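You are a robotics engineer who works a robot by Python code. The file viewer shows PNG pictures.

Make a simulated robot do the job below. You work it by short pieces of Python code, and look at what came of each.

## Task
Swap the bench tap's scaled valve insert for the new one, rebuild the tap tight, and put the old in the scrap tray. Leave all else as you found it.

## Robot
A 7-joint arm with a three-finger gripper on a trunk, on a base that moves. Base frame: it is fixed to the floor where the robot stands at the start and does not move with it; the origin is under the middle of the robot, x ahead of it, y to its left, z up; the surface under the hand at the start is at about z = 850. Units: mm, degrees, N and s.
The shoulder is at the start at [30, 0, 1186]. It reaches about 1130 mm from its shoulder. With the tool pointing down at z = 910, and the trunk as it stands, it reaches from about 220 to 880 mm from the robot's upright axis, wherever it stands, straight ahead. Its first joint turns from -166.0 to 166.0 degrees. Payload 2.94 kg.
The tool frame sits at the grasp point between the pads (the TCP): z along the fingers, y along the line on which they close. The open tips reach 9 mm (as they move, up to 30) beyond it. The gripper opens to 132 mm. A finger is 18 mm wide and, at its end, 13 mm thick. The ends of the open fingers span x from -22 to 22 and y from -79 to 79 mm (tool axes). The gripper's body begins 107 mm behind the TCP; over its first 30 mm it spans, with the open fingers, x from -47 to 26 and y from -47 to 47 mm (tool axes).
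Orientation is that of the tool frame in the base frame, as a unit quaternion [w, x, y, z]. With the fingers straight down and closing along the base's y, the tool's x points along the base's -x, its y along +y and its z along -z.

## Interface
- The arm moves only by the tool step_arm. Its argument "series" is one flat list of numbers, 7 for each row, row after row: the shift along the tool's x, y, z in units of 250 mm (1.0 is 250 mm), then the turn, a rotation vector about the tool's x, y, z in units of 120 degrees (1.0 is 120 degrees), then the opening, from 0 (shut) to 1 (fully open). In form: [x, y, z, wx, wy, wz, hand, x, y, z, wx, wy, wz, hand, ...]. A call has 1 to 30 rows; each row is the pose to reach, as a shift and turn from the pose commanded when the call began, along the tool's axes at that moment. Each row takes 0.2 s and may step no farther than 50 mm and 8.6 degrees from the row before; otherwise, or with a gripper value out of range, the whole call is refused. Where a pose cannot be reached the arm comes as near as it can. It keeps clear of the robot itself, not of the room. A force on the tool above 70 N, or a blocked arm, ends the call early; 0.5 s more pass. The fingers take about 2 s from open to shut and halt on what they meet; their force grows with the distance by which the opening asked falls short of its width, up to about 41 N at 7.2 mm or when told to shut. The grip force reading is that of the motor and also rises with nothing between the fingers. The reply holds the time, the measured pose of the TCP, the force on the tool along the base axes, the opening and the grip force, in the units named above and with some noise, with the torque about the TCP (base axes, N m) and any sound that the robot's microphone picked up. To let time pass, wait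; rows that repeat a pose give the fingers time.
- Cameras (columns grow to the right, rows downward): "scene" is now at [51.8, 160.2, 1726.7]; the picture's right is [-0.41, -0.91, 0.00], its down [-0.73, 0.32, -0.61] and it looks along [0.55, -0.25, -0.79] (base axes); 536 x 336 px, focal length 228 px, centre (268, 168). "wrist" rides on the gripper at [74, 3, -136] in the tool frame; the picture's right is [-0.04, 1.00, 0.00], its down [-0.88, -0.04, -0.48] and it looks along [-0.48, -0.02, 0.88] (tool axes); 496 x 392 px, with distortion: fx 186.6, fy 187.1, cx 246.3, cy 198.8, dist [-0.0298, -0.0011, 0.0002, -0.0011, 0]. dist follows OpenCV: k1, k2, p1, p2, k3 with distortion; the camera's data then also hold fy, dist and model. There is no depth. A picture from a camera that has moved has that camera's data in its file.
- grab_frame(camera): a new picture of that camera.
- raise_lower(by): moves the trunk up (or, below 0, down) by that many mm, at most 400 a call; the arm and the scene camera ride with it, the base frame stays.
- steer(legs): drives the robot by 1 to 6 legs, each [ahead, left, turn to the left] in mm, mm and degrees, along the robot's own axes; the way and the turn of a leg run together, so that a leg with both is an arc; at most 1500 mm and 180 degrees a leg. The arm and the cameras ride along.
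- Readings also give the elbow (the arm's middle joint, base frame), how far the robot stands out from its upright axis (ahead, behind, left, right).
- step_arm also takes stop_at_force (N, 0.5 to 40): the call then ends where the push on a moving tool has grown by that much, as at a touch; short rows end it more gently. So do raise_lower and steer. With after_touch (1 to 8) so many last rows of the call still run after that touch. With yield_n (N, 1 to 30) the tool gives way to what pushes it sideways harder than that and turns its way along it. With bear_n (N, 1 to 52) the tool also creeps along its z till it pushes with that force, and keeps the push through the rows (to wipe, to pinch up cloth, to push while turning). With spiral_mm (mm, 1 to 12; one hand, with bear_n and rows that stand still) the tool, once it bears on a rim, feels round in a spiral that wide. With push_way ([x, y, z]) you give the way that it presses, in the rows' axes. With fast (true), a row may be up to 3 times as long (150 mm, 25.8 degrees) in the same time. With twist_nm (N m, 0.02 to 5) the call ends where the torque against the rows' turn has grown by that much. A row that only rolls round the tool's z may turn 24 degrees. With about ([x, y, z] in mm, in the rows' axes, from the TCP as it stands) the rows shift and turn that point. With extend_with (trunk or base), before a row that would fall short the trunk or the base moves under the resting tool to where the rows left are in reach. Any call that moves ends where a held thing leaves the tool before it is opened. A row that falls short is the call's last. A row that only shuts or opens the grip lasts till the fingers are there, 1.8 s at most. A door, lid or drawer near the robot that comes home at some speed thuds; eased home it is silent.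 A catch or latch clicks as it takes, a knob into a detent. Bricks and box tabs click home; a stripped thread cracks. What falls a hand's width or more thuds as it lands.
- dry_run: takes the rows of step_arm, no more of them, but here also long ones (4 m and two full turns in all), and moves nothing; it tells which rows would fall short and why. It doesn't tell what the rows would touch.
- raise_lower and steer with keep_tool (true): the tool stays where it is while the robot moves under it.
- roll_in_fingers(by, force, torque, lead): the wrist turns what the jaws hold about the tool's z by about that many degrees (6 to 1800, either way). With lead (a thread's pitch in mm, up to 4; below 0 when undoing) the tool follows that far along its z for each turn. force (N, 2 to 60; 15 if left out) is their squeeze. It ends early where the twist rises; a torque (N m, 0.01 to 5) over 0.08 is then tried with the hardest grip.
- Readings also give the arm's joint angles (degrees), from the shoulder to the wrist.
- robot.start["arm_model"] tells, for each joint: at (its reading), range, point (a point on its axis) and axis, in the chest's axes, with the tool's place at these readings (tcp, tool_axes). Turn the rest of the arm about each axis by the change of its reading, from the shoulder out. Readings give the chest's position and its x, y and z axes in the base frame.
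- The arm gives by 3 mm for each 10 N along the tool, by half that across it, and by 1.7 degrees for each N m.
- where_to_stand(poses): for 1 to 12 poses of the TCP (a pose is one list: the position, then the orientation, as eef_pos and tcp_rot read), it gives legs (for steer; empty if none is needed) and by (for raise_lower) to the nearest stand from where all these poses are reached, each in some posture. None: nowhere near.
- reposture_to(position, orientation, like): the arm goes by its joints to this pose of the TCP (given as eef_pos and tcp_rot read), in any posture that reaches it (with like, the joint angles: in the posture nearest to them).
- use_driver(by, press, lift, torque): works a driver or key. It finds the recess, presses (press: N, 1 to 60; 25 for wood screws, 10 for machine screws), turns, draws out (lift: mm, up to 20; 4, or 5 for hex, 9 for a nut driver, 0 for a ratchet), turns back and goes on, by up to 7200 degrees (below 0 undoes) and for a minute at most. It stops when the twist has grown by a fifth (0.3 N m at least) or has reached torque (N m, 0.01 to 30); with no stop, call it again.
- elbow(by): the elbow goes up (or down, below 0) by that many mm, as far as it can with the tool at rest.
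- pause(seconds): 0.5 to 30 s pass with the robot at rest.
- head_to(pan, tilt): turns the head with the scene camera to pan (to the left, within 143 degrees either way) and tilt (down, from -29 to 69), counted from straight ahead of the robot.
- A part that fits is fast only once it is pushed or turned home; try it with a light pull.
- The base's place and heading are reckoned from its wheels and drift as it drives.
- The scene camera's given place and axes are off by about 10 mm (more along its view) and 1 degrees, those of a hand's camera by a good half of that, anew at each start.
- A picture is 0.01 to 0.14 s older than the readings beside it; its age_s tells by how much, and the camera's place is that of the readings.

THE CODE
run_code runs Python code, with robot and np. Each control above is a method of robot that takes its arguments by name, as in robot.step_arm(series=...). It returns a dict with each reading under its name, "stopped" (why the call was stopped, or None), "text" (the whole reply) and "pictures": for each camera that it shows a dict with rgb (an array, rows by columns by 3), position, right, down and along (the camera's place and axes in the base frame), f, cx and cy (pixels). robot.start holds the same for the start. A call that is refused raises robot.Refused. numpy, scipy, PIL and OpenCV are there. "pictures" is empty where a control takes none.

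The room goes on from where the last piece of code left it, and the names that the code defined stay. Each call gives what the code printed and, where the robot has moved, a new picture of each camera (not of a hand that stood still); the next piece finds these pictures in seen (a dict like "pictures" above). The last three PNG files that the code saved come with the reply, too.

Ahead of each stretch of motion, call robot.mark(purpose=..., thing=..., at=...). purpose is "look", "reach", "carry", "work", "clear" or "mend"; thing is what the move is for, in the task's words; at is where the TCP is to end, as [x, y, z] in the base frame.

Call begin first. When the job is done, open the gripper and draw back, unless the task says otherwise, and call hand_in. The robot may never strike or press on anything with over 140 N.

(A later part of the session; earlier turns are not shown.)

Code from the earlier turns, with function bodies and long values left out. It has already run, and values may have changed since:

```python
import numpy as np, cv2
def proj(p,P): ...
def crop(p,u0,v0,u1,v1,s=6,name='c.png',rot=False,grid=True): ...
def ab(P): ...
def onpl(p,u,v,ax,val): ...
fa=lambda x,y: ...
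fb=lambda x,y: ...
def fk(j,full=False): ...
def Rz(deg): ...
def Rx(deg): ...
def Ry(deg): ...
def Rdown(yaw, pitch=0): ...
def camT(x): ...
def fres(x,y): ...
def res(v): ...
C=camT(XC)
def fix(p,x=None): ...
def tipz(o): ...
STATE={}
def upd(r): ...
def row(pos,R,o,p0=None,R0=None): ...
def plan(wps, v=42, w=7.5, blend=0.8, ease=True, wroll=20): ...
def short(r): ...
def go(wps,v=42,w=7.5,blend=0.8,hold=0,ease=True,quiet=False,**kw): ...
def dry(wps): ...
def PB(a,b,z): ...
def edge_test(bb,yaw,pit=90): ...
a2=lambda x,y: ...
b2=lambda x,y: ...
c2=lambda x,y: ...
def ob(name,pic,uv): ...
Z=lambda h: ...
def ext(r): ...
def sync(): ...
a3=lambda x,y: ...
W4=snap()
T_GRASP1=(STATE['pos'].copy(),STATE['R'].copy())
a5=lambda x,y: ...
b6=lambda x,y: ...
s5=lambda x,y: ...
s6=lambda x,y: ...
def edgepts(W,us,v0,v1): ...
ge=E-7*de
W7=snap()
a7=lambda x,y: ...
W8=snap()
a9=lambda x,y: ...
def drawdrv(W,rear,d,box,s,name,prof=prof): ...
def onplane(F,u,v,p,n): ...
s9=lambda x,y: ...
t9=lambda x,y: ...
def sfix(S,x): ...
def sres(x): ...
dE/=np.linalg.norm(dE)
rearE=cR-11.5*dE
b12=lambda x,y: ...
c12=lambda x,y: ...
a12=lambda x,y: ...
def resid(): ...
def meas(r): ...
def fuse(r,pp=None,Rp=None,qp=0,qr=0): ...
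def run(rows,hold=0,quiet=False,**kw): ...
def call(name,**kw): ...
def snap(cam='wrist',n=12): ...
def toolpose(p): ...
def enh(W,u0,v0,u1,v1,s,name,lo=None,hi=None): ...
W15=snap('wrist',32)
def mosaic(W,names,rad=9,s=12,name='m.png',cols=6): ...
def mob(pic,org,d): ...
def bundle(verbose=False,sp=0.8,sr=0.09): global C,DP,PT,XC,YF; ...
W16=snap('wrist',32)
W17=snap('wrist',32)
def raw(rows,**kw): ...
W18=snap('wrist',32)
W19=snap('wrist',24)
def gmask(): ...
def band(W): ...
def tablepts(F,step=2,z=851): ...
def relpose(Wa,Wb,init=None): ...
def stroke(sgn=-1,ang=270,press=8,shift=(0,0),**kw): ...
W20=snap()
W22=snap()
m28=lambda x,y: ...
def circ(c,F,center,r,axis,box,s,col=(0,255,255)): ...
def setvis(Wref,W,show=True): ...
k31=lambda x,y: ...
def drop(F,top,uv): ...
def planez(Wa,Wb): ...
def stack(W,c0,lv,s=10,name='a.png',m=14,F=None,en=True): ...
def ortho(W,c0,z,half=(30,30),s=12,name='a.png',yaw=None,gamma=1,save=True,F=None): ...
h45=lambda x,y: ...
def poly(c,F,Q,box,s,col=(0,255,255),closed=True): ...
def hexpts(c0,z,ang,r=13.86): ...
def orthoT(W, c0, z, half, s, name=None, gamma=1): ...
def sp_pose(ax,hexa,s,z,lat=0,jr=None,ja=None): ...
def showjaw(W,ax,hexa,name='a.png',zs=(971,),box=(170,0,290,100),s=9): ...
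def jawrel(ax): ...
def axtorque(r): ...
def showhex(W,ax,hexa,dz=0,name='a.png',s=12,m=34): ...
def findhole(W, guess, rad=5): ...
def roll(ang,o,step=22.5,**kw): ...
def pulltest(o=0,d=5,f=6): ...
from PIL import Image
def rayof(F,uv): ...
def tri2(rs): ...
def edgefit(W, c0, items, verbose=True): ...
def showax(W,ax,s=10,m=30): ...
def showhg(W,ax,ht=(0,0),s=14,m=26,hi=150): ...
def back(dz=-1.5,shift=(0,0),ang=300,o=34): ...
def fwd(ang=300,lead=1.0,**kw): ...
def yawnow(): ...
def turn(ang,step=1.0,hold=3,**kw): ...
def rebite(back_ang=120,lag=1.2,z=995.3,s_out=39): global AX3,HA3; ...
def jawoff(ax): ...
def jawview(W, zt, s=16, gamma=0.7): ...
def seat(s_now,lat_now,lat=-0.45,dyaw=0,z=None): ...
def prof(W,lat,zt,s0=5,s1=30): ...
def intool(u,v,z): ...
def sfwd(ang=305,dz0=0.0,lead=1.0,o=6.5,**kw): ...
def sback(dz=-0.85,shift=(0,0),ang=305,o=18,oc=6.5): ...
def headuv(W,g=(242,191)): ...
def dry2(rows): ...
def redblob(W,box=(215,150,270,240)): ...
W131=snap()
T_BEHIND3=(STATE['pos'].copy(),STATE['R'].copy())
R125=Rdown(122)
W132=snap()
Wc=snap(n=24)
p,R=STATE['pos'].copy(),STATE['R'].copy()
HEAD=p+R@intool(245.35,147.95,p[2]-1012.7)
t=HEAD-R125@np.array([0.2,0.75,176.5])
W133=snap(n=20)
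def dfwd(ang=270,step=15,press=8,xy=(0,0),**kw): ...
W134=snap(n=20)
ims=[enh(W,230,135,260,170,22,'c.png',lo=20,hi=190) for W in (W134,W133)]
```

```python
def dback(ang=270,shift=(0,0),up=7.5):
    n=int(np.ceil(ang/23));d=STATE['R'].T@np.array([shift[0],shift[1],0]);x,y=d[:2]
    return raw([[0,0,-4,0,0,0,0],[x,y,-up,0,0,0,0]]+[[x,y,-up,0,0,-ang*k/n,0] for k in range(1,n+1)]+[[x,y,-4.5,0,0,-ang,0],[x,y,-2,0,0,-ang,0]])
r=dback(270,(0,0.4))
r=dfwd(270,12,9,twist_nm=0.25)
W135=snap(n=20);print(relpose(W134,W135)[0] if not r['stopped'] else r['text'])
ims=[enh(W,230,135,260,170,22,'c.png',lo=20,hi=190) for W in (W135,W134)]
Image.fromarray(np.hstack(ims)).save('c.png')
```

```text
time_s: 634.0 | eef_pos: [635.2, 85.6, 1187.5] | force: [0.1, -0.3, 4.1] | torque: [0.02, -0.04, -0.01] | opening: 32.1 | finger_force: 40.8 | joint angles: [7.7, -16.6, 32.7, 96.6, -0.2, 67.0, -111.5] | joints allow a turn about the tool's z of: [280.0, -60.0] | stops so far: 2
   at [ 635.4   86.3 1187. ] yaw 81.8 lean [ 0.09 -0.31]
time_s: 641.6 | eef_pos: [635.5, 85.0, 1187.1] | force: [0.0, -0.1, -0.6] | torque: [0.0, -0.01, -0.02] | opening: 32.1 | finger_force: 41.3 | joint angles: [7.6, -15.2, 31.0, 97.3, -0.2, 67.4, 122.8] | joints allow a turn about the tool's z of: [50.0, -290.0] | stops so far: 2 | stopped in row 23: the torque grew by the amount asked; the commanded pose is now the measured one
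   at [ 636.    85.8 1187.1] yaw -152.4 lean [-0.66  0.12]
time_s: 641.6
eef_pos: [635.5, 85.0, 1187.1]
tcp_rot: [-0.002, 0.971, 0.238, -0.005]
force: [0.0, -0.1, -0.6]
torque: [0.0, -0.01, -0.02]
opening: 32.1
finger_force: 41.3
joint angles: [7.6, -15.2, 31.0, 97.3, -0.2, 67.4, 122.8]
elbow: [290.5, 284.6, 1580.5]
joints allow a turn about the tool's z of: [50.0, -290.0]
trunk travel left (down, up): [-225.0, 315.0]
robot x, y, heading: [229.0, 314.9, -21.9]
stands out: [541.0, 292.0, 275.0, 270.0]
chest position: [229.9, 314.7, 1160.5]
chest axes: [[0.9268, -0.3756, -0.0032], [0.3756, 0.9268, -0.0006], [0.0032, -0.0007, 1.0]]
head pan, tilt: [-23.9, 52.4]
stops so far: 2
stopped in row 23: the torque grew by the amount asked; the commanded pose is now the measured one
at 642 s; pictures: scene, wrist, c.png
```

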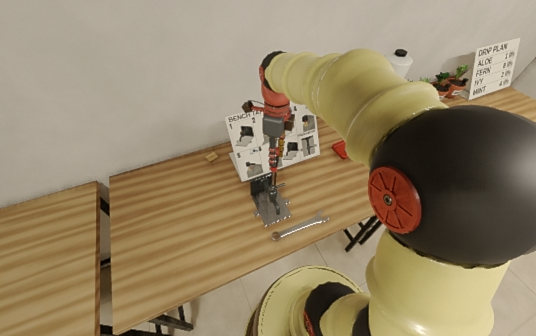

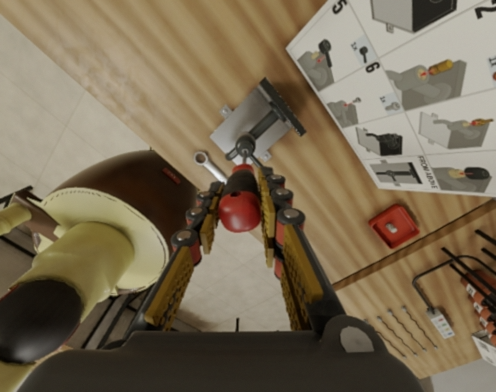

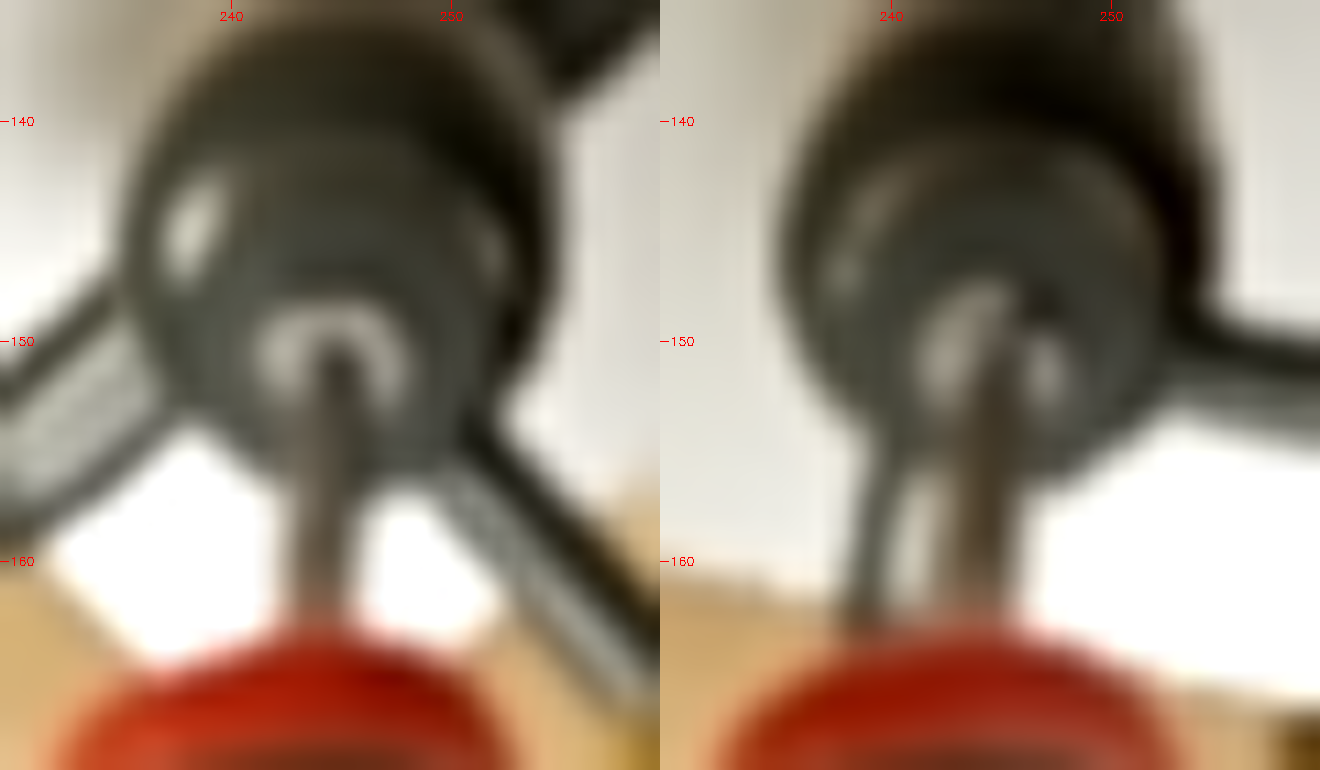

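```python
def dstep(ang,press,n=2,pre=0):
    r=raw([[0,0,0,0,0,0,0]]*pre+[[0,0,0,0,0,ang*k/n,0] for k in range(1,n+1)],bear_n=press)
    print('   torque z',r['torque'][2],'J7',r['joint angles'][6]);return r
r=dstep(6,20,pre=3)
for i in range(5):
    if r['torque'][2]>0.55 or r['stopped'] or r['joint angles'][6]>160: break
    r=dstep(6,20)
W136=snap(n=16)
ims=[enh(W,215,135,275,240,9,'c.png',lo=20,hi=190) for W in (W136,W135)]
Image.fromarray(np.hstack(ims)).save('c.png')
```

```text
time_s: 643.1 | eef_pos: [635.5, 85.0, 1186.9] | force: [-0.8, 1.5, 18.3] | torque: [0.26, 0.18, 0.24] | opening: 32.1 | finger_force: 40.6 | joint angles: [7.7, -14.8, 31.0, 97.1, -0.1, 67.2, 128.1] | joints allow a turn about the tool's z of: [40.0, -300.0] | stops so far: 2
   at [ 635.8   86.9 1186.8] yaw -157.7 lean [-0.48  0.13]
   torque z 0.24 J7 128.1
time_s: 643.8 | eef_pos: [637.1, 86.0, 1186.7] | force: [0.0, 0.5, 18.9] | torque: [0.12, 0.13, 0.28] | opening: 32.1 | finger_force: 40.7 | joint angles: [7.8, -14.6, 30.9, 96.9, 0.1, 67.4, 133.9] | joints allow a turn about the tool's z of: [30.0, -300.0] | stops so far: 2
   at [ 636.6   86.3 1186.8] yaw -163.8 lean [-0.53  0.45]
   torque z 0.28 J7 133.9
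time_s: 644.6 | eef_pos: [636.9, 86.2, 1186.7] | force: [-1.1, 0.0, 20.1] | torque: [0.11, 0.16, 0.24] | opening: 32.1 | finger_force: 41.4 | joint angles: [7.8, -14.7, 30.9, 97.0, 0.1, 67.2, 139.5] | joints allow a turn about the tool's z of: [30.0, -310.0] | stops so far: 2
   at [ 636.7   86.5 1186.5] yaw -169.4 lean [-0.43  0.3 ]
   torque z 0.24 J7 139.5
time_s: 645.5 | eef_pos: [636.9, 86.4, 1186.7] | force: [-0.1, 0.5, 17.9] | torque: [0.09, 0.08, 0.32] | opening: 32.1 | finger_force: 40.8 | joint angles: [7.8, -14.8, 30.9, 97.2, 0.1, 67.1, 145.8] | joints allow a turn about the tool's z of: [20.0, -310.0] | stops so far: 2
   at [ 636.5   86.4 1186.4] yaw -175.7 lean [-0.33  0.22]
   torque z 0.32 J7 145.8
time_s: 646.2 | eef_pos: [637.2, 86.5, 1186.7] | force: [-0.7, 0.6, 17.1] | torque: [0.11, 0.06, 0.33] | opening: 32.1 | finger_force: 40.6 | joint angles: [7.7, -14.8, 30.8, 97.1, -0.1, 67.1, 151.9] | joints allow a turn about the tool's z of: [20.0, -320.0] | stops so far: 2
   at [ 637.1   86.8 1187.2] yaw 178.4 lean [-0.42  0.1 ]
   torque z 0.33 J7 151.9
time_s: 647.0 | eef_pos: [637.3, 85.9, 1186.6] | force: [0.0, 0.7, 18.7] | torque: [0.19, 0.16, 0.34] | opening: 32.1 | finger_force: 41.1 | joint angles: [7.8, -14.7, 30.8, 97.1, 0.1, 67.1, 157.8] | joints allow a turn about the tool's z of: [10.0, -330.0] | stops so far: 2
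   at [ 637.4   86.9 1186.5] yaw 172.3 lean [-0.24  0.3 ]
   torque z 0.34 J7 157.8
at 647 s; pictures: scene, wrist, c.png
```

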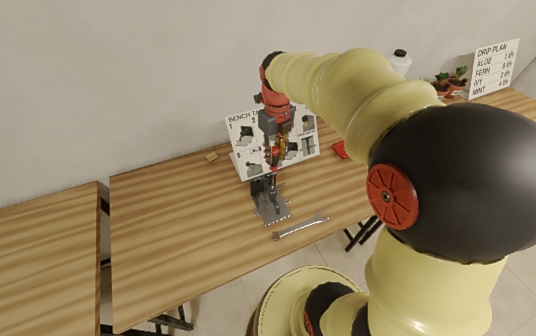

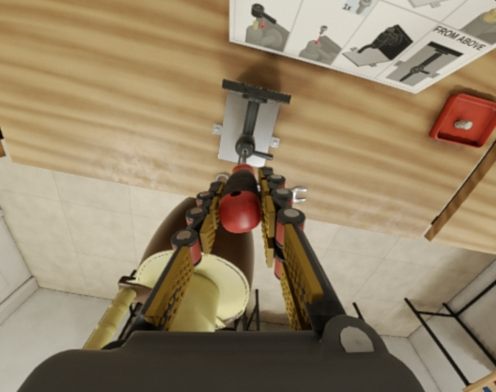

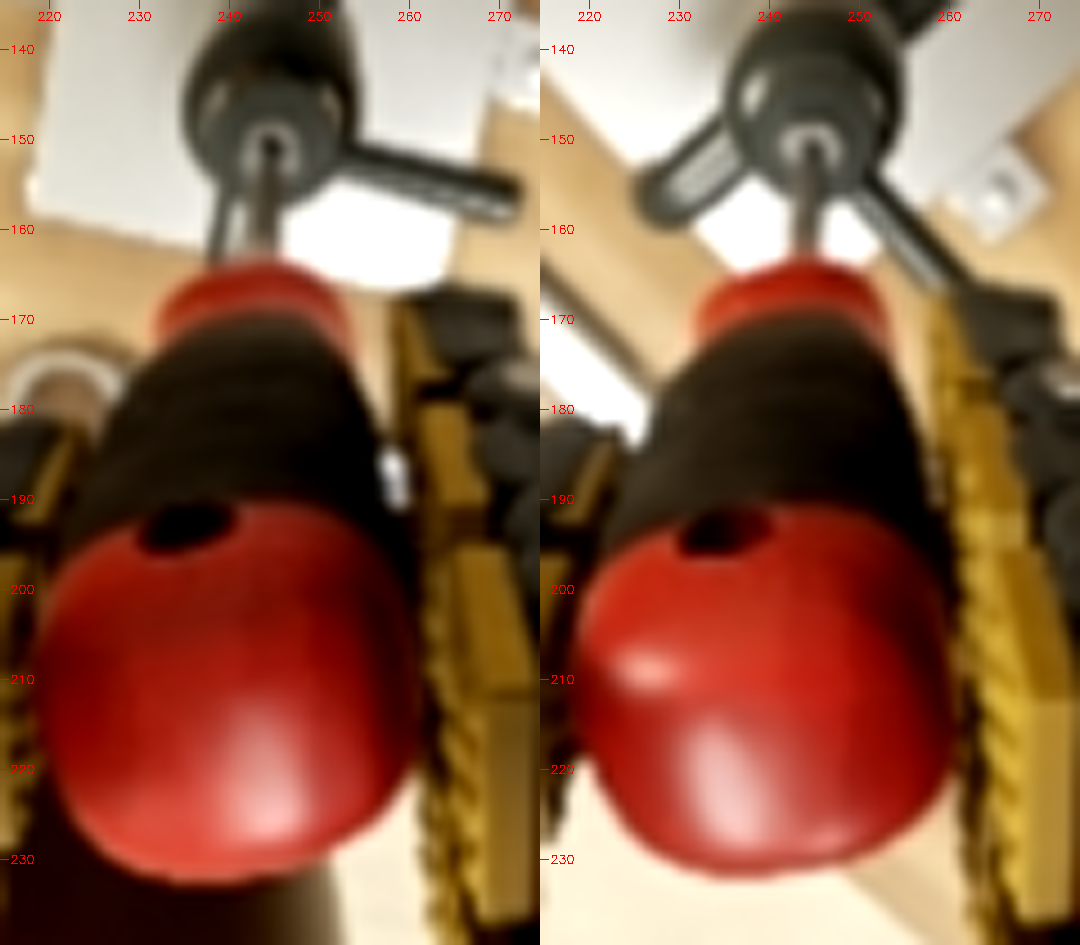

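```python
ang=92;n=4
r=raw([[0,0,-5,0,0,-1.5,0],[0,0,-11,0,0,-2,0],[0,0,-11.5,0,0,-2,0]]+[[0,0,-11.5,0,0,-2-(ang-2)*k/n,0] for k in range(1,n+1)]+[[0,0,-8,0,0,-ang,0],[0,0,-5,0,0,-ang,0]])
n=22
r=raw([[0,0,0,0,0,0,0]]*3+[[0,0,0,0,0,4*k,0] for k in range(1,n+1)],bear_n=20,twist_nm=0.7)
W137=snap(n=16)
ims=[enh(W,215,135,275,240,9,'c.png',lo=20,hi=190) for W in (W137,W136)]
Image.fromarray(np.hstack(ims)).save('c.png')
```

```text
time_s: 649.0 | eef_pos: [635.1, 85.8, 1186.9] | force: [-0.7, 0.7, 7.2] | torque: [0.2, -0.01, 0.03] | opening: 32.1 | finger_force: 40.7 | joint angles: [7.8, -14.7, 30.2, 97.9, 0.1, 67.0, 66.1] | joints allow a turn about the tool's z of: [100.0, -230.0] | stops so far: 2
   at [ 634.4   86.3 1187. ] yaw -96.0 lean [-0.55  0.29]
time_s: 652.6 | eef_pos: [637.5, 85.1, 1185.9] | force: [0.7, 0.2, 0.8] | torque: [0.07, -0.16, -0.01] | opening: 32.1 | finger_force: 41.0 | joint angles: [7.8, -14.2, 29.8, 97.7, 0.1, 67.3, 101.8] | joints allow a turn about the tool's z of: [70.0, -270.0] | stops so far: 2 | stopped in row 14: the torque grew by the amount asked; the commanded pose is now the measured one
   at [ 637.1   85.8 1186. ] yaw -131.7 lean [-0.61  0.45]
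at 653 s; pictures: scene, wrist, c.png
```

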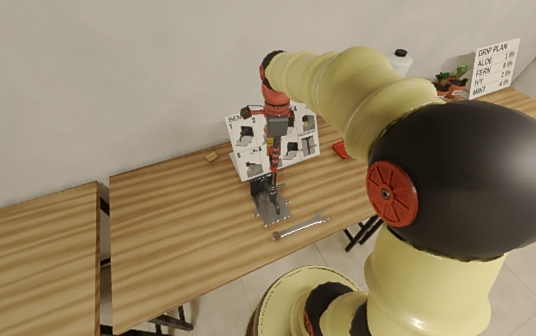

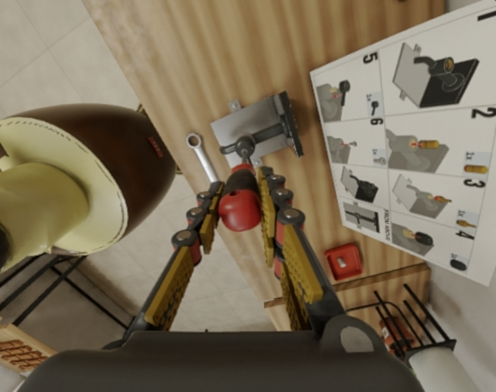

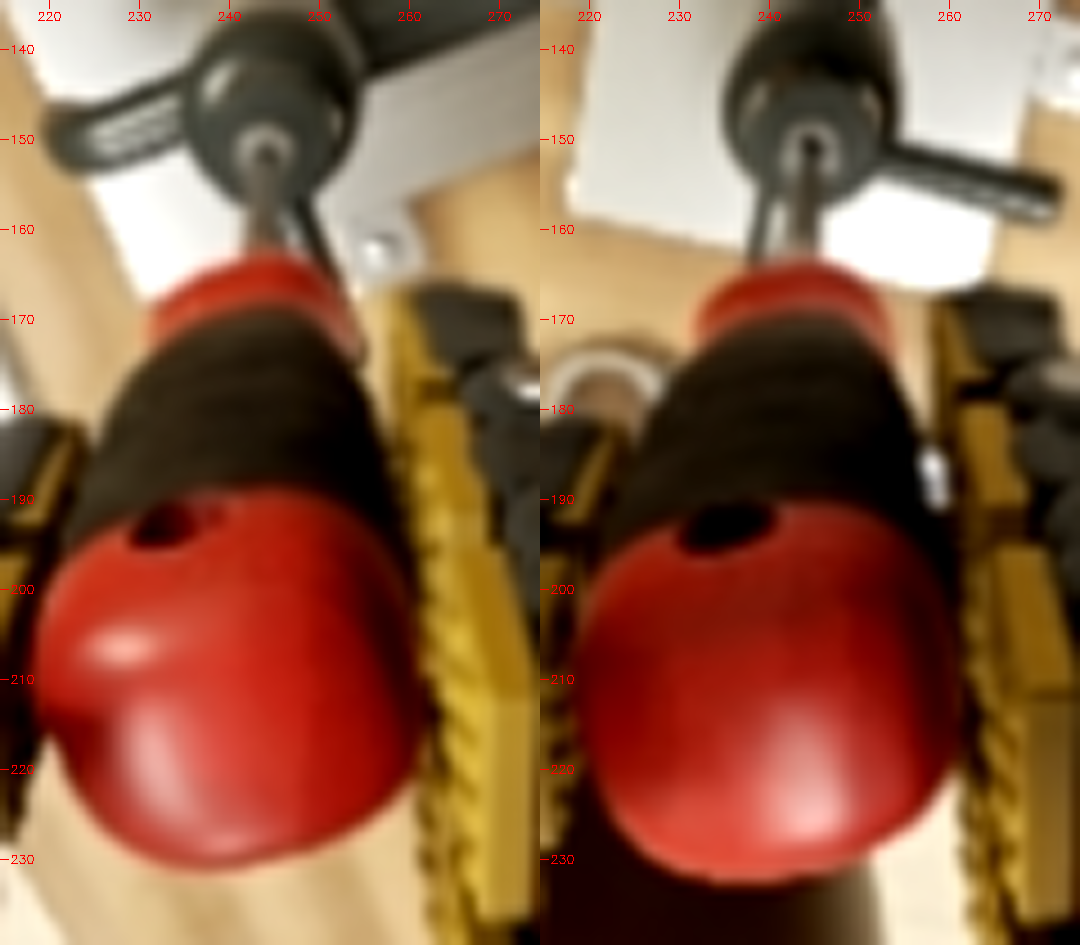

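```python
r=dstep(3,20,n=2,pre=3)
if r['torque'][2]<0.7: r=dstep(2.5,20,n=2)
if r['torque'][2]<0.7: r=dstep(2.5,20,n=2)
print(r['text'])
W138=snap(n=16)
ims=[enh(W,215,135,275,240,9,'c.png',lo=20,hi=190) for W in (W138,W137)]
Image.fromarray(np.hstack(ims)).save('c.png')
```

```text
time_s: 653.9 | eef_pos: [637.8, 85.6, 1185.9] | force: [-1.7, 1.0, 20.0] | torque: [0.23, 0.16, 0.91] | opening: 32.1 | finger_force: 41.0 | joint angles: [7.6, -13.8, 29.9, 97.3, -0.1, 67.3, 103.6] | joints allow a turn about the tool's z of: [60.0, -270.0] | stops so far: 2
   at [ 638.2   85.9 1186.6] yaw -133.3 lean [-0.67  0.33]
   torque z 0.91 J7 103.6
time_s: 653.9
eef_pos: [637.8, 85.6, 1185.9]
tcp_rot: [-0.004, 0.918, 0.396, -0.004]
force: [-1.7, 1.0, 20.0]
torque: [0.23, 0.16, 0.91]
opening: 32.1
finger_force: 41.0
joint angles: [7.6, -13.8, 29.9, 97.3, -0.1, 67.3, 103.6]
elbow: [295.3, 278.3, 1581.5]
joints allow a turn about the tool's z of: [60.0, -270.0]
trunk travel left (down, up): [-225.0, 315.0]
robot x, y, heading: [228.9, 315.0, -21.9]
stands out: [523.0, 292.0, 275.0, 270.0]
chest position: [226.1, 315.4, 1160.4]
chest axes: [[0.9268, -0.3755, -0.001], [0.3755, 0.9268, -0.0009], [0.0013, 0.0005, 1.0]]
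head pan, tilt: [-23.9, 52.4]
stops so far: 2
at 654 s; pictures: scene, wrist, c.png
```

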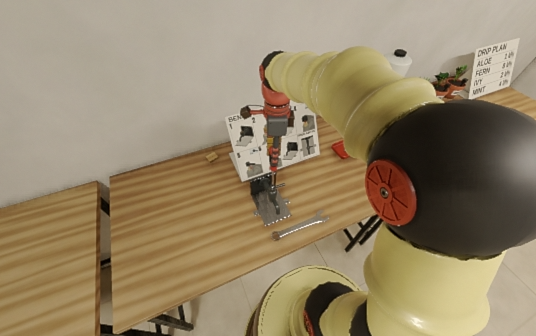

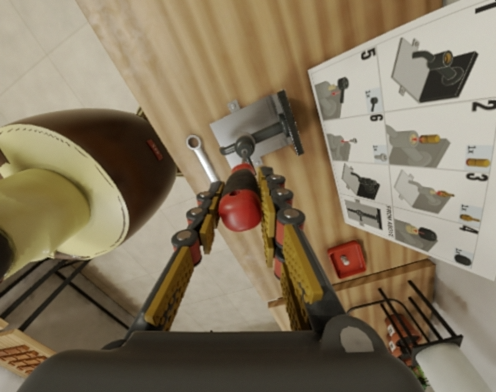

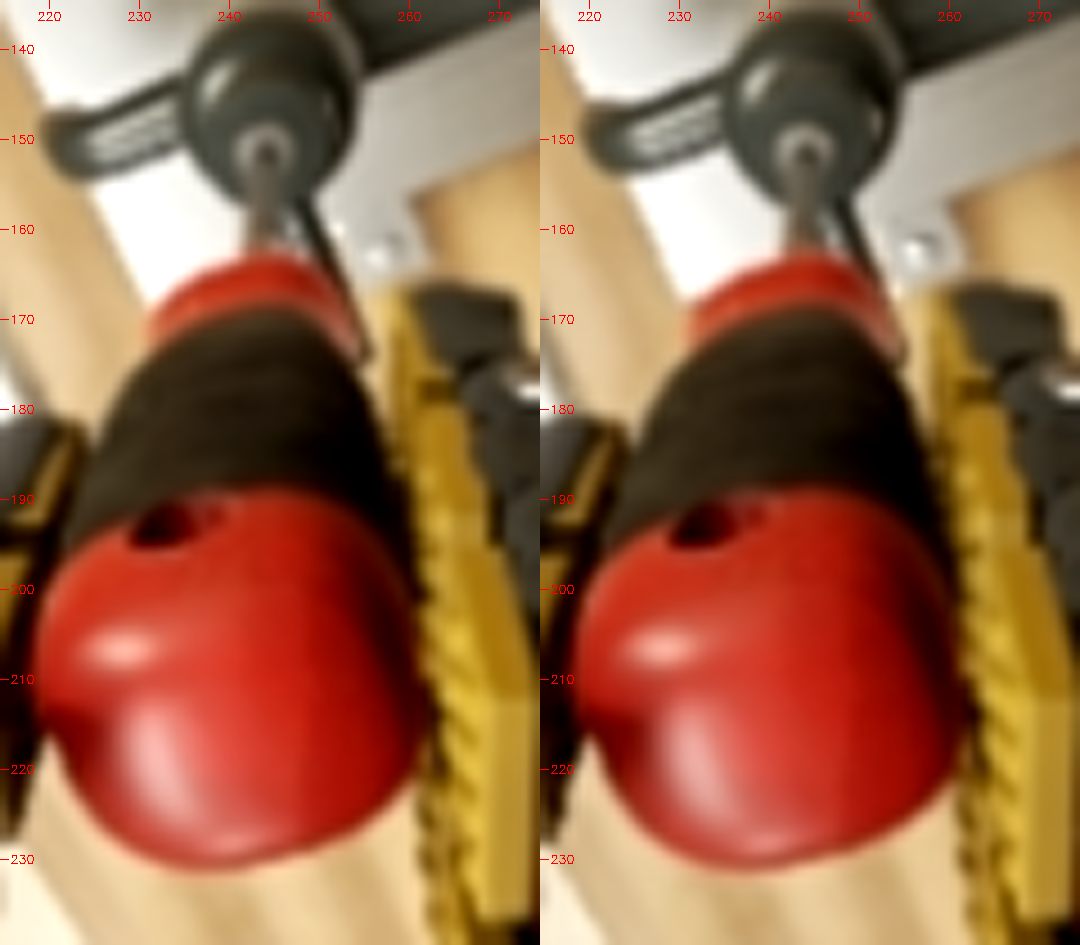

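```python
robot.mark(purpose='clear',thing='lever screw',at=[637,86,1205])
r=raw([[0,0,-4,0,0,-2.5,0],[0,0,-9,0,0,-3,0],[0,0,-18,0,0,-3,0]])
p3,R3=T_BEHIND3;p=STATE['pos'].copy()
robot.mark(purpose='carry',thing='screwdriver',at=[float(v) for v in p3])
wps=[(np.array([632,60,1228.]),Rdown(-100),0,25),(np.array([610,-25,1218.]),Rdown(-45),0,30),(np.array([565,-120,1172.]),Rdown(-5,10),0,30),(np.array([475,-175,1115.]),Rdown(0,33),0,32),(np.array([355,-182,1000.]),Rdown(5,68),0,32),(p3+Z(60),R3,0,28),(p3+Z(22),R3,0,12)]
rows=plan(wps,w=7.8);print(len(rows));dry2(rows[1::2]+rows[-1:])
for a in rows[::2]:
    w_=a[0]-268*a[1][:,2];d=w_[:2]-[254,304];print(ab(a[0]+a[1][:,2]*177).round(0),int(np.hypot(*d)),int(-np.degrees(np.arctan2(d[1],d[0]))-21.9),end=' | ')
r=go(wps,w=7.8,hold=2)
W139=snap()
a=crop(W139,160,90,330,245,5,'c.png');b=crop(W20,160,90,330,245,5,'c.png')
Image.fromarray(np.hstack([a,b])).save('c.png')
```

```text
time_s: 654.8 | eef_pos: [635.4, 84.9, 1196.5] | force: [0.4, 0.2, -1.7] | torque: [0.02, -0.04, 0.01] | opening: 32.1 | finger_force: 41.0 | joint angles: [7.8, -14.4, 29.2, 97.3, -0.1, 68.5, 102.3] | joints allow a turn about the tool's z of: [70.0, -270.0] | stops so far: 2
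   at [ 634.9   85.6 1196.5] yaw -132.2 lean [-0.78  0.28]
34
every row is in reach
[ 549.  325. 1022.] 443 8 | [ 554.  314. 1036.] 446 9 | [ 558.  301. 1049.] 450 11 | [ 562.  278. 1048.] 458 13 | [ 566.  253. 1045.] 467 16 | [ 569.  229. 1043.] 478 19 | [ 575.  199. 1034.] 483 22 | [ 585.  162. 1017.] 483 28 | [ 594.  128. 1002.] 491 34 | [597.  97. 982.] 480 45 | [595.  68. 968.] 481 57 | [583.  59. 951.] 487 68 | [564.  54. 939.] 506 78 | [538.  49. 931.] 531 85 | [511.  47. 920.] 548 89 | [495.  45. 903.] 556 91 | [495.  45. 881.] 556 91 | time_s: 663.8 | eef_pos: [302.1, -177.2, 886.1] | force: [0.4, 0.3, -1.0] | mean force: [0.08, 0.05, -0.73] | torque: [-0.02, 0.1, -0.01] | opening: 32.1 | finger_force: 41.4 | joint angles: [90.8, 40.8, 53.1, 64.9, 60.4, 97.3, -161.7] | joints allow a turn about the tool's z of: [340.0, -10.0] | stops so far: 2
   at [ 302.94 -177.06  885.84] meas-at [ 0.1 -0.1 -0. ] rot err [-0.27 -0.07  0.09]
at 664 s; pictures: scene, wrist, c.png
```

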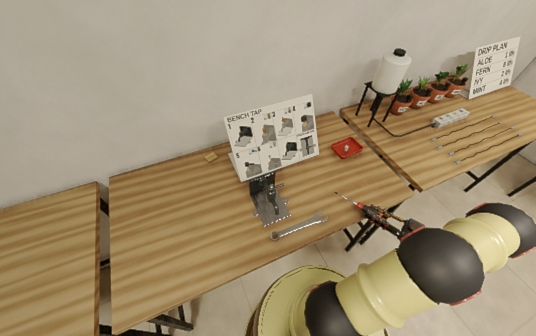

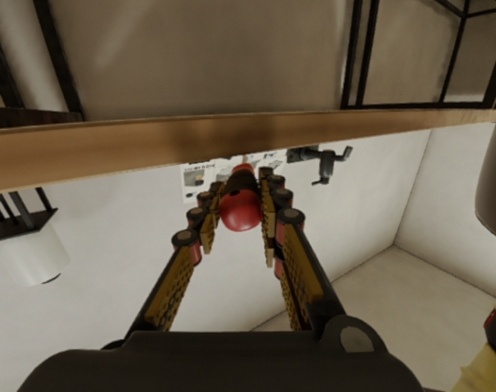

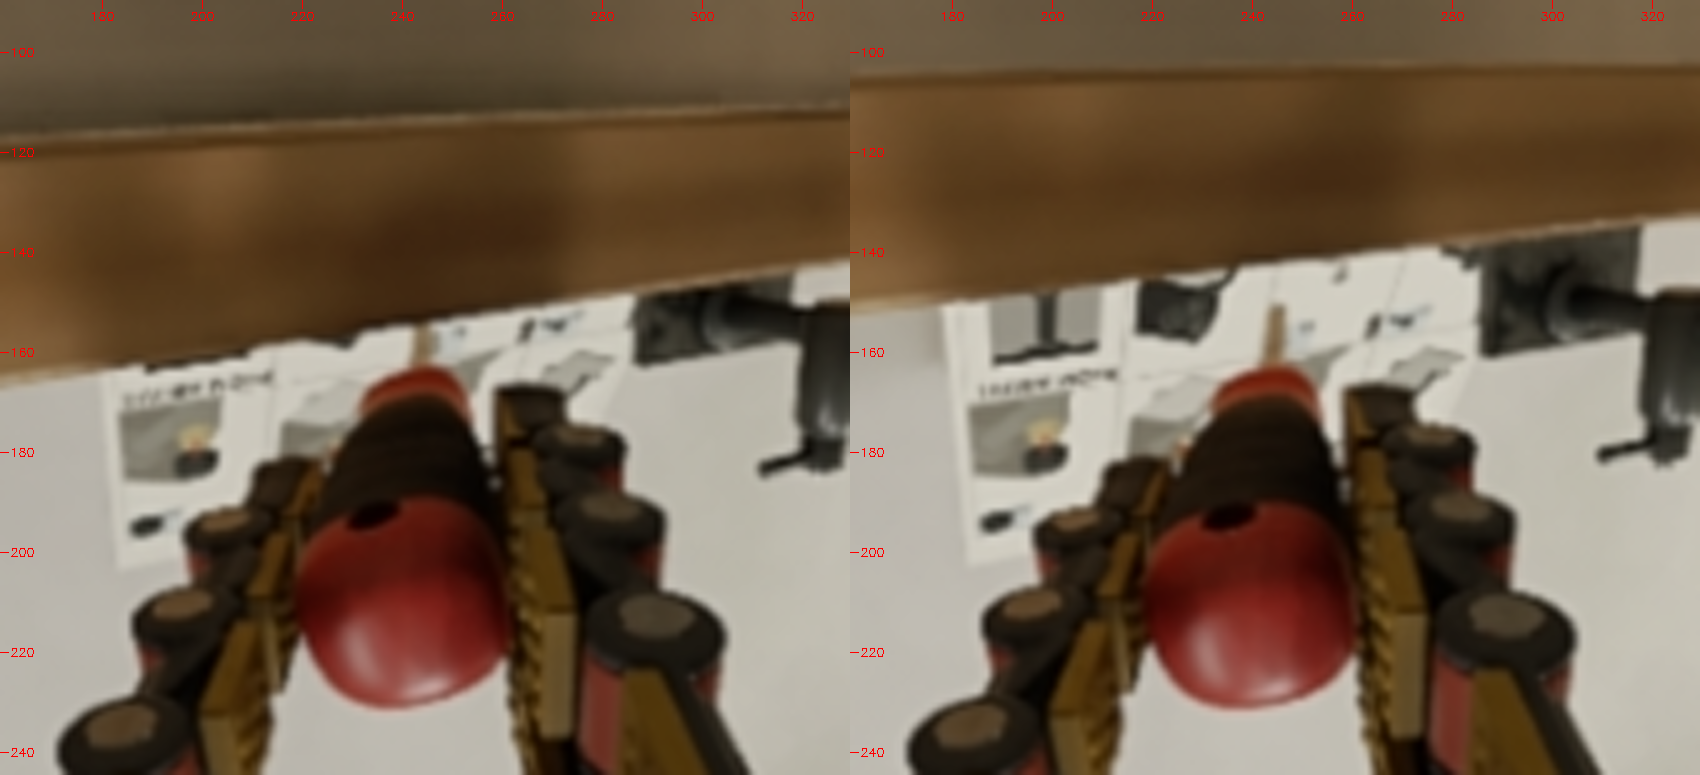

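```python
tg=np.array([297.9,-174.3,0])
r=go([(tg+Z(876),R3,0,4),(tg+Z(862),R3,0,1.5)],ease=False,blend=0,stop_at_force=2.5)
W140=snap()
a=crop(W140,160,110,330,245,5,'c.png');b=crop(W131,160,110,330,245,5,'c.png')
Image.fromarray(np.hstack([a,b])).save('c.png')
```

```text
time_s: 666.5 | eef_pos: [297.8, -174.1, 868.8] | force: [0.3, -1.0, -1.0] | torque: [0.01, 0.08, -0.02] | opening: 32.1 | finger_force: 41.2 | joint angles: [91.5, 43.2, 53.3, 63.4, 60.2, 97.1, -163.0] | joints allow a turn about the tool's z of: [340.0, -10.0] | stops so far: 2 | stopped in row 11: the force on the tool changed by as much as was asked; the commanded pose now lies on the row's line, as far along as the tool got
   at [ 298.84 -174.18  868.5 ] meas-at [-0.4  0.8  0.2] rot err [ 0.13 -0.12 -0.12]
at 666 s; pictures: scene, wrist, c.png
```

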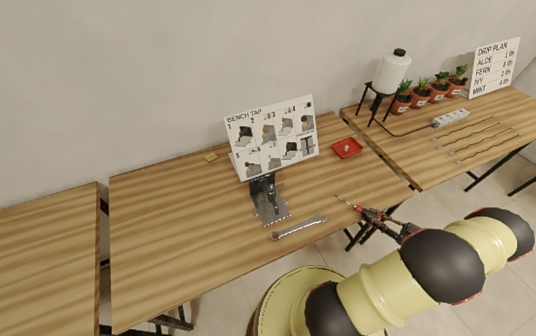

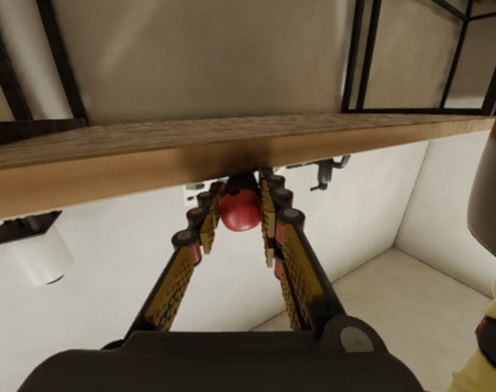

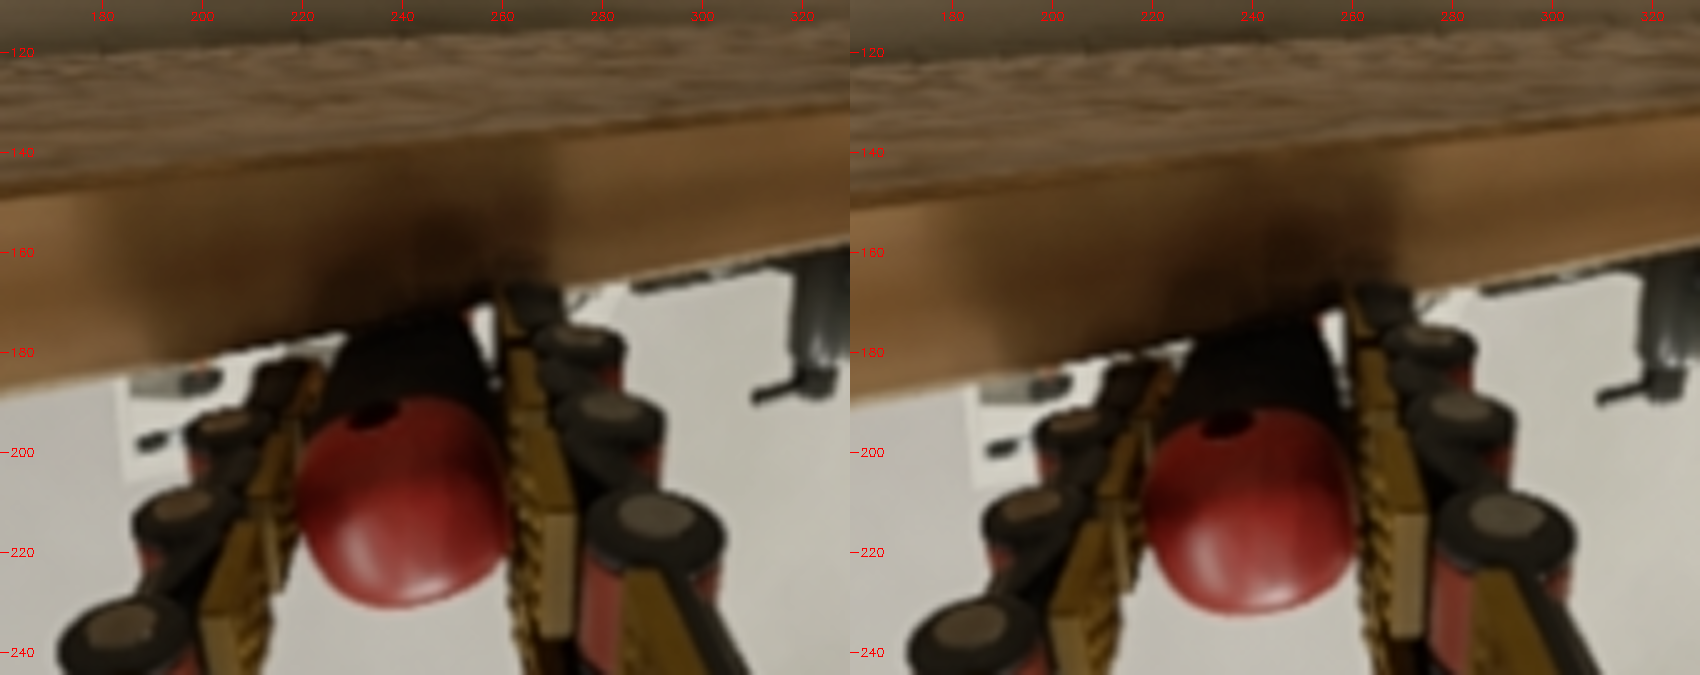

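```python
robot.mark(purpose='clear',thing='screwdriver',at=[298,-174,925])
r=raw([[0.8,0,0,0,0,0,0],[0.8,0,0,0,0,0,36],[0.8,0,0,0,0,0,47],[0.8,0,0,0,0,0,47]])
W141=snap();print(redblob(W141),redblob(W22))
b=redblob(W141)
if abs(b[0]-239.8)<4 and abs(b[1]-209)<4:
    p,R=STATE['pos'].copy(),STATE['R'].copy();RE=Rdown(7.3);hv=np.r_[ge[:2],930.]
    robot.mark(purpose='reach',thing='screwdriver',at=[float(ge[0]),float(ge[1]),883])
    wps=[(p+Z(50),R,47,16),(hv+np.array([-8,-1,18]),Rdown(7.3,35),48),(hv,RE,48)]
    r=go(wps,w=8.0,hold=2)
    W142=snap()
```

```text
time_s: 668.3 | eef_pos: [297.5, -174.2, 868.3] | force: [-0.8, 0.1, 0.0] | mean force: [0.01, -0.12, 0.19] | torque: [0.03, 0.03, -0.01] | opening: 47.0 | finger_force: 0.0 | joint angles: [91.5, 43.3, 53.2, 63.3, 60.1, 97.2, -162.8] | joints allow a turn about the tool's z of: [340.0, -10.0] | stops so far: 2
   at [ 298.2 -173.9  867.9] yaw 8.4 lean [56.81  6.84]
[ 240.85  209.18 1369.9 ] [ 239.84  209.14 1377.08]
time_s: 672.0 | eef_pos: [317.2, -171.6, 928.9] | force: [0.5, 0.2, 0.3] | mean force: [0.22, -0.15, -0.07] | torque: [0.0, 0.02, -0.01] | opening: 47.0 | finger_force: 0.2 | joint angles: [60.2, -0.4, 48.6, 94.6, -0.4, 37.0, -89.6] | joints allow a turn about the tool's z of: [260.0, -80.0] | stops so far: 2
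   at [ 317.82 -171.32  928.91] meas-at [-0.1  0.1 -0.2] rot err [ 0.17  0.28 -0.42]
at 672 s; pictures: scene, wrist
```

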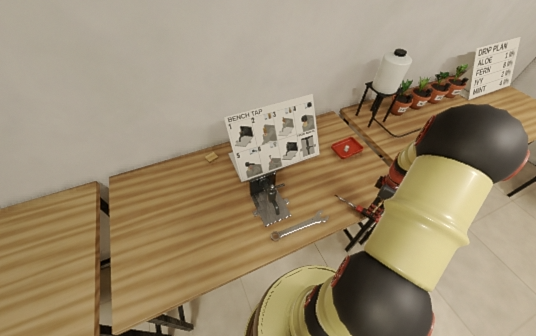

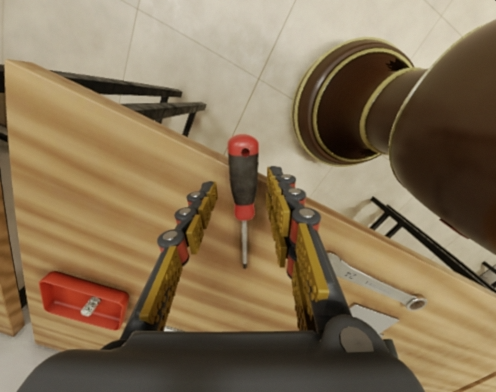

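```python
ims=[]
for k in range(1,9):
    W=globals().get('W%d'%k)
    if W is None: continue
    p_,R_=toolpose(W);print(k,p_.round(1),round(np.degrees(np.arctan2(-R_[1,0],-R_[0,0])),1));ims.append(crop(W,190,110,300,300,2,'c.png',grid=False))
Image.fromarray(np.hstack(ims)).save('c.png')
drawdrv(W142,rearE,dE,(205,120,285,280),7,'a.png')
print((rearE-STATE['pos'])@STATE['R'],dE@STATE['R'])
```

```text
1 [ 721.4  378.3 1179.4] -22.0
2 [833.8 248.9 952.3] -12.1
3 [839.5 247.6 879.9] -9.9
4 [839.8 248.8 883.4] -9.4
5 [ 669.5  151.3 1060.3] -10.3
6 [ 541.   -14.7 1055. ] 0.0
7 [ 318.1 -171.4  882.7] 8.7
8 [ 318.4 -171.6  882.4] 8.7
[44.85  0.44 61.63] [-1.   -0.01  0.06]
at 672 s; pictures: c.png, a.png
```

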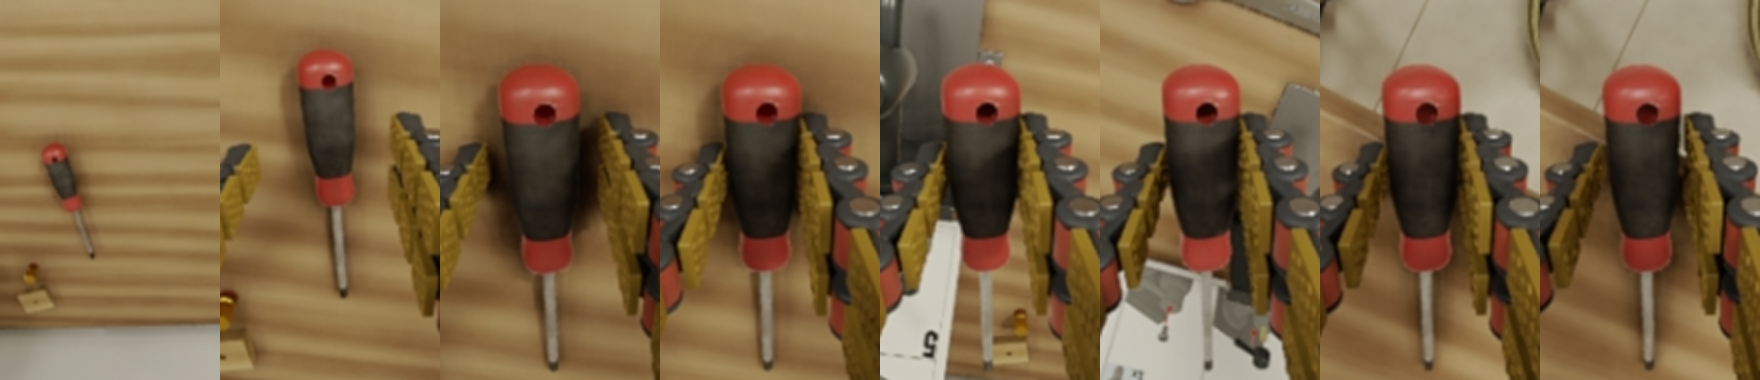

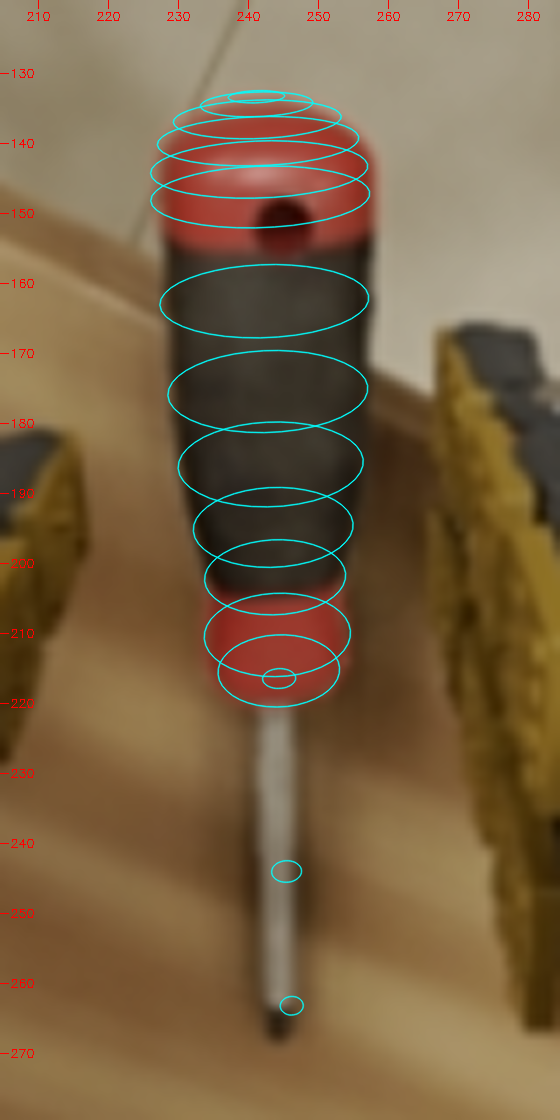

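```python
p,R=STATE['pos'].copy(),STATE['R'].copy()
g=p+R@np.array([-1.2,0.6,46]);g[2]=883.0;RE=Rdown(6.9)
r=go([(g+Z(25),RE,48,12),(g,RE,48,7)],blend=0.5,hold=1)
W143=snap()
a=crop(W143,200,130,290,300,5,'c.png');b=crop(W8,200,130,290,300,5,'c.png');c=crop(W7,200,130,290,300,5,'c.png')
Image.fromarray(np.hstack([a,b,c])).save('c.png')
print(redblob(W143,(215,135,270,175)),redblob(W7,(215,135,270,175)))
```

```text
time_s: 673.7 | eef_pos: [320.6, -172.1, 883.1] | force: [-0.2, 0.5, -0.1] | torque: [-0.04, 0.03, -0.02] | opening: 47.0 | finger_force: 0.0 | joint angles: [60.3, 3.6, 51.0, 93.1, 0.8, 32.1, -89.7] | joints allow a turn about the tool's z of: [260.0, -80.0] | stops so far: 2
   at [ 320.05 -171.38  883.1 ] meas-at [ 1.  -0.5  0.1] rot err [ 0.05 -0.25  0.09]
[239.7  156.   986.93] [239.77 157.86 986.82]
at 674 s; pictures: scene, wrist, c.png
```

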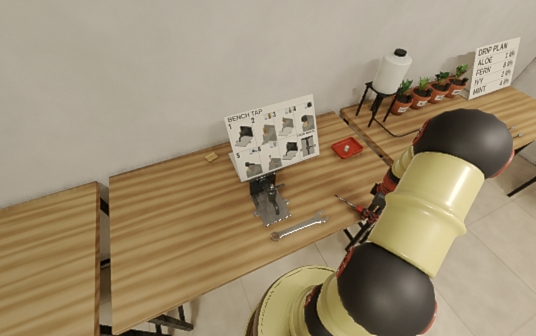

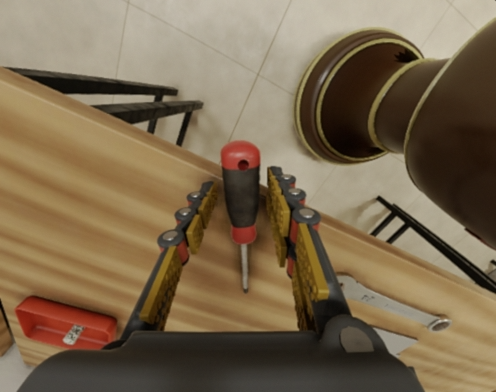

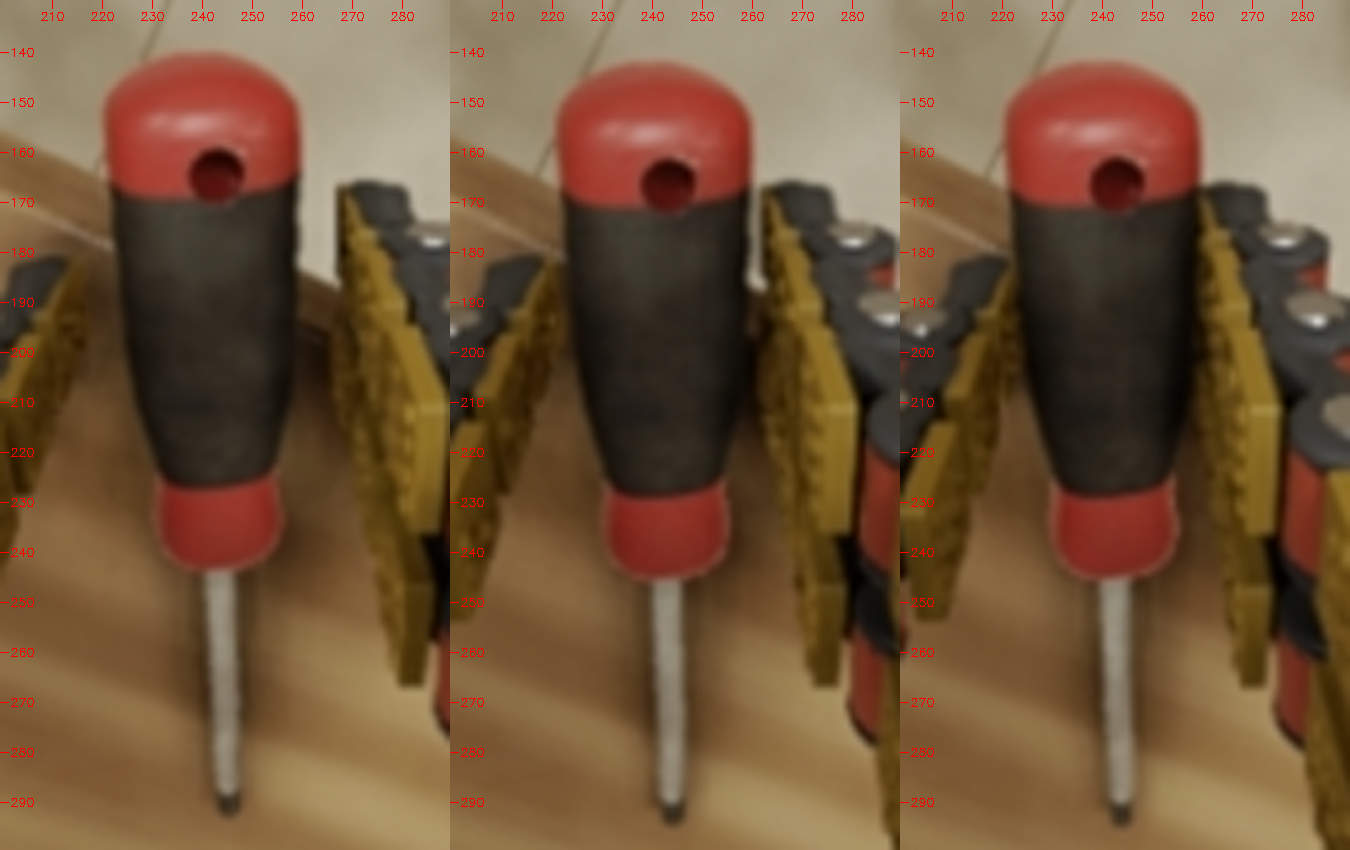

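```python
r=raw([[1.0,0,0,0,0,0,0]]*2)
if 30<r['opening']<35:
    G1,R1=T_GRASP1;RG=Rdown(-9.5);p=STATE['pos'].copy();hov=G1+Z(22)
    robot.mark(purpose='carry',thing='screwdriver',at=[float(v) for v in G1])
    wps=[(p+Z(35),RE,0,16),(np.array([430,-95,1035.]),Rdown(3),0),(np.array([560,55,1072.]),Rdown(-3),0),(np.array([700,205,1050.]),RG,0),(hov+np.array([-8,0,40]),RG,0),(hov,RG,0,14)]
    r=go(wps,v=45,hold=1)
    W144=snap();x=relpose(W4,W144);print(x[0],x[3])
```

```text
time_s: 675.1 | eef_pos: [319.4, -171.3, 882.3] | force: [0.7, 1.2, 1.7] | torque: [0.02, -0.09, 0.05] | opening: 33.2 | finger_force: 41.2 | joint angles: [60.5, 3.7, 51.0, 93.0, 1.0, 32.4, -90.1] | joints allow a turn about the tool's z of: [260.0, -80.0] | stops so far: 2
   at [ 318.5 -170.3  882.4] yaw 6.8 lean [0.44 0.23]
time_s: 681.2 | eef_pos: [839.7, 248.2, 902.8] | force: [0.8, -0.7, -0.8] | torque: [0.0, 0.04, -0.02] | opening: 33.2 | finger_force: 41.0 | joint angles: [-16.7, 17.2, 41.7, 79.5, -0.4, 41.6, 4.3] | joints allow a turn about the tool's z of: [160.0, -170.0] | stops so far: 2
   at [839.9  247.69 902.34] meas-at [ 0.  -0.  -0.1] rot err [ 0.32  0.17 -0.19]
[840.14 247.4  902.5 ] 0.008721263659893187
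at 681 s; pictures: scene, wrist
```

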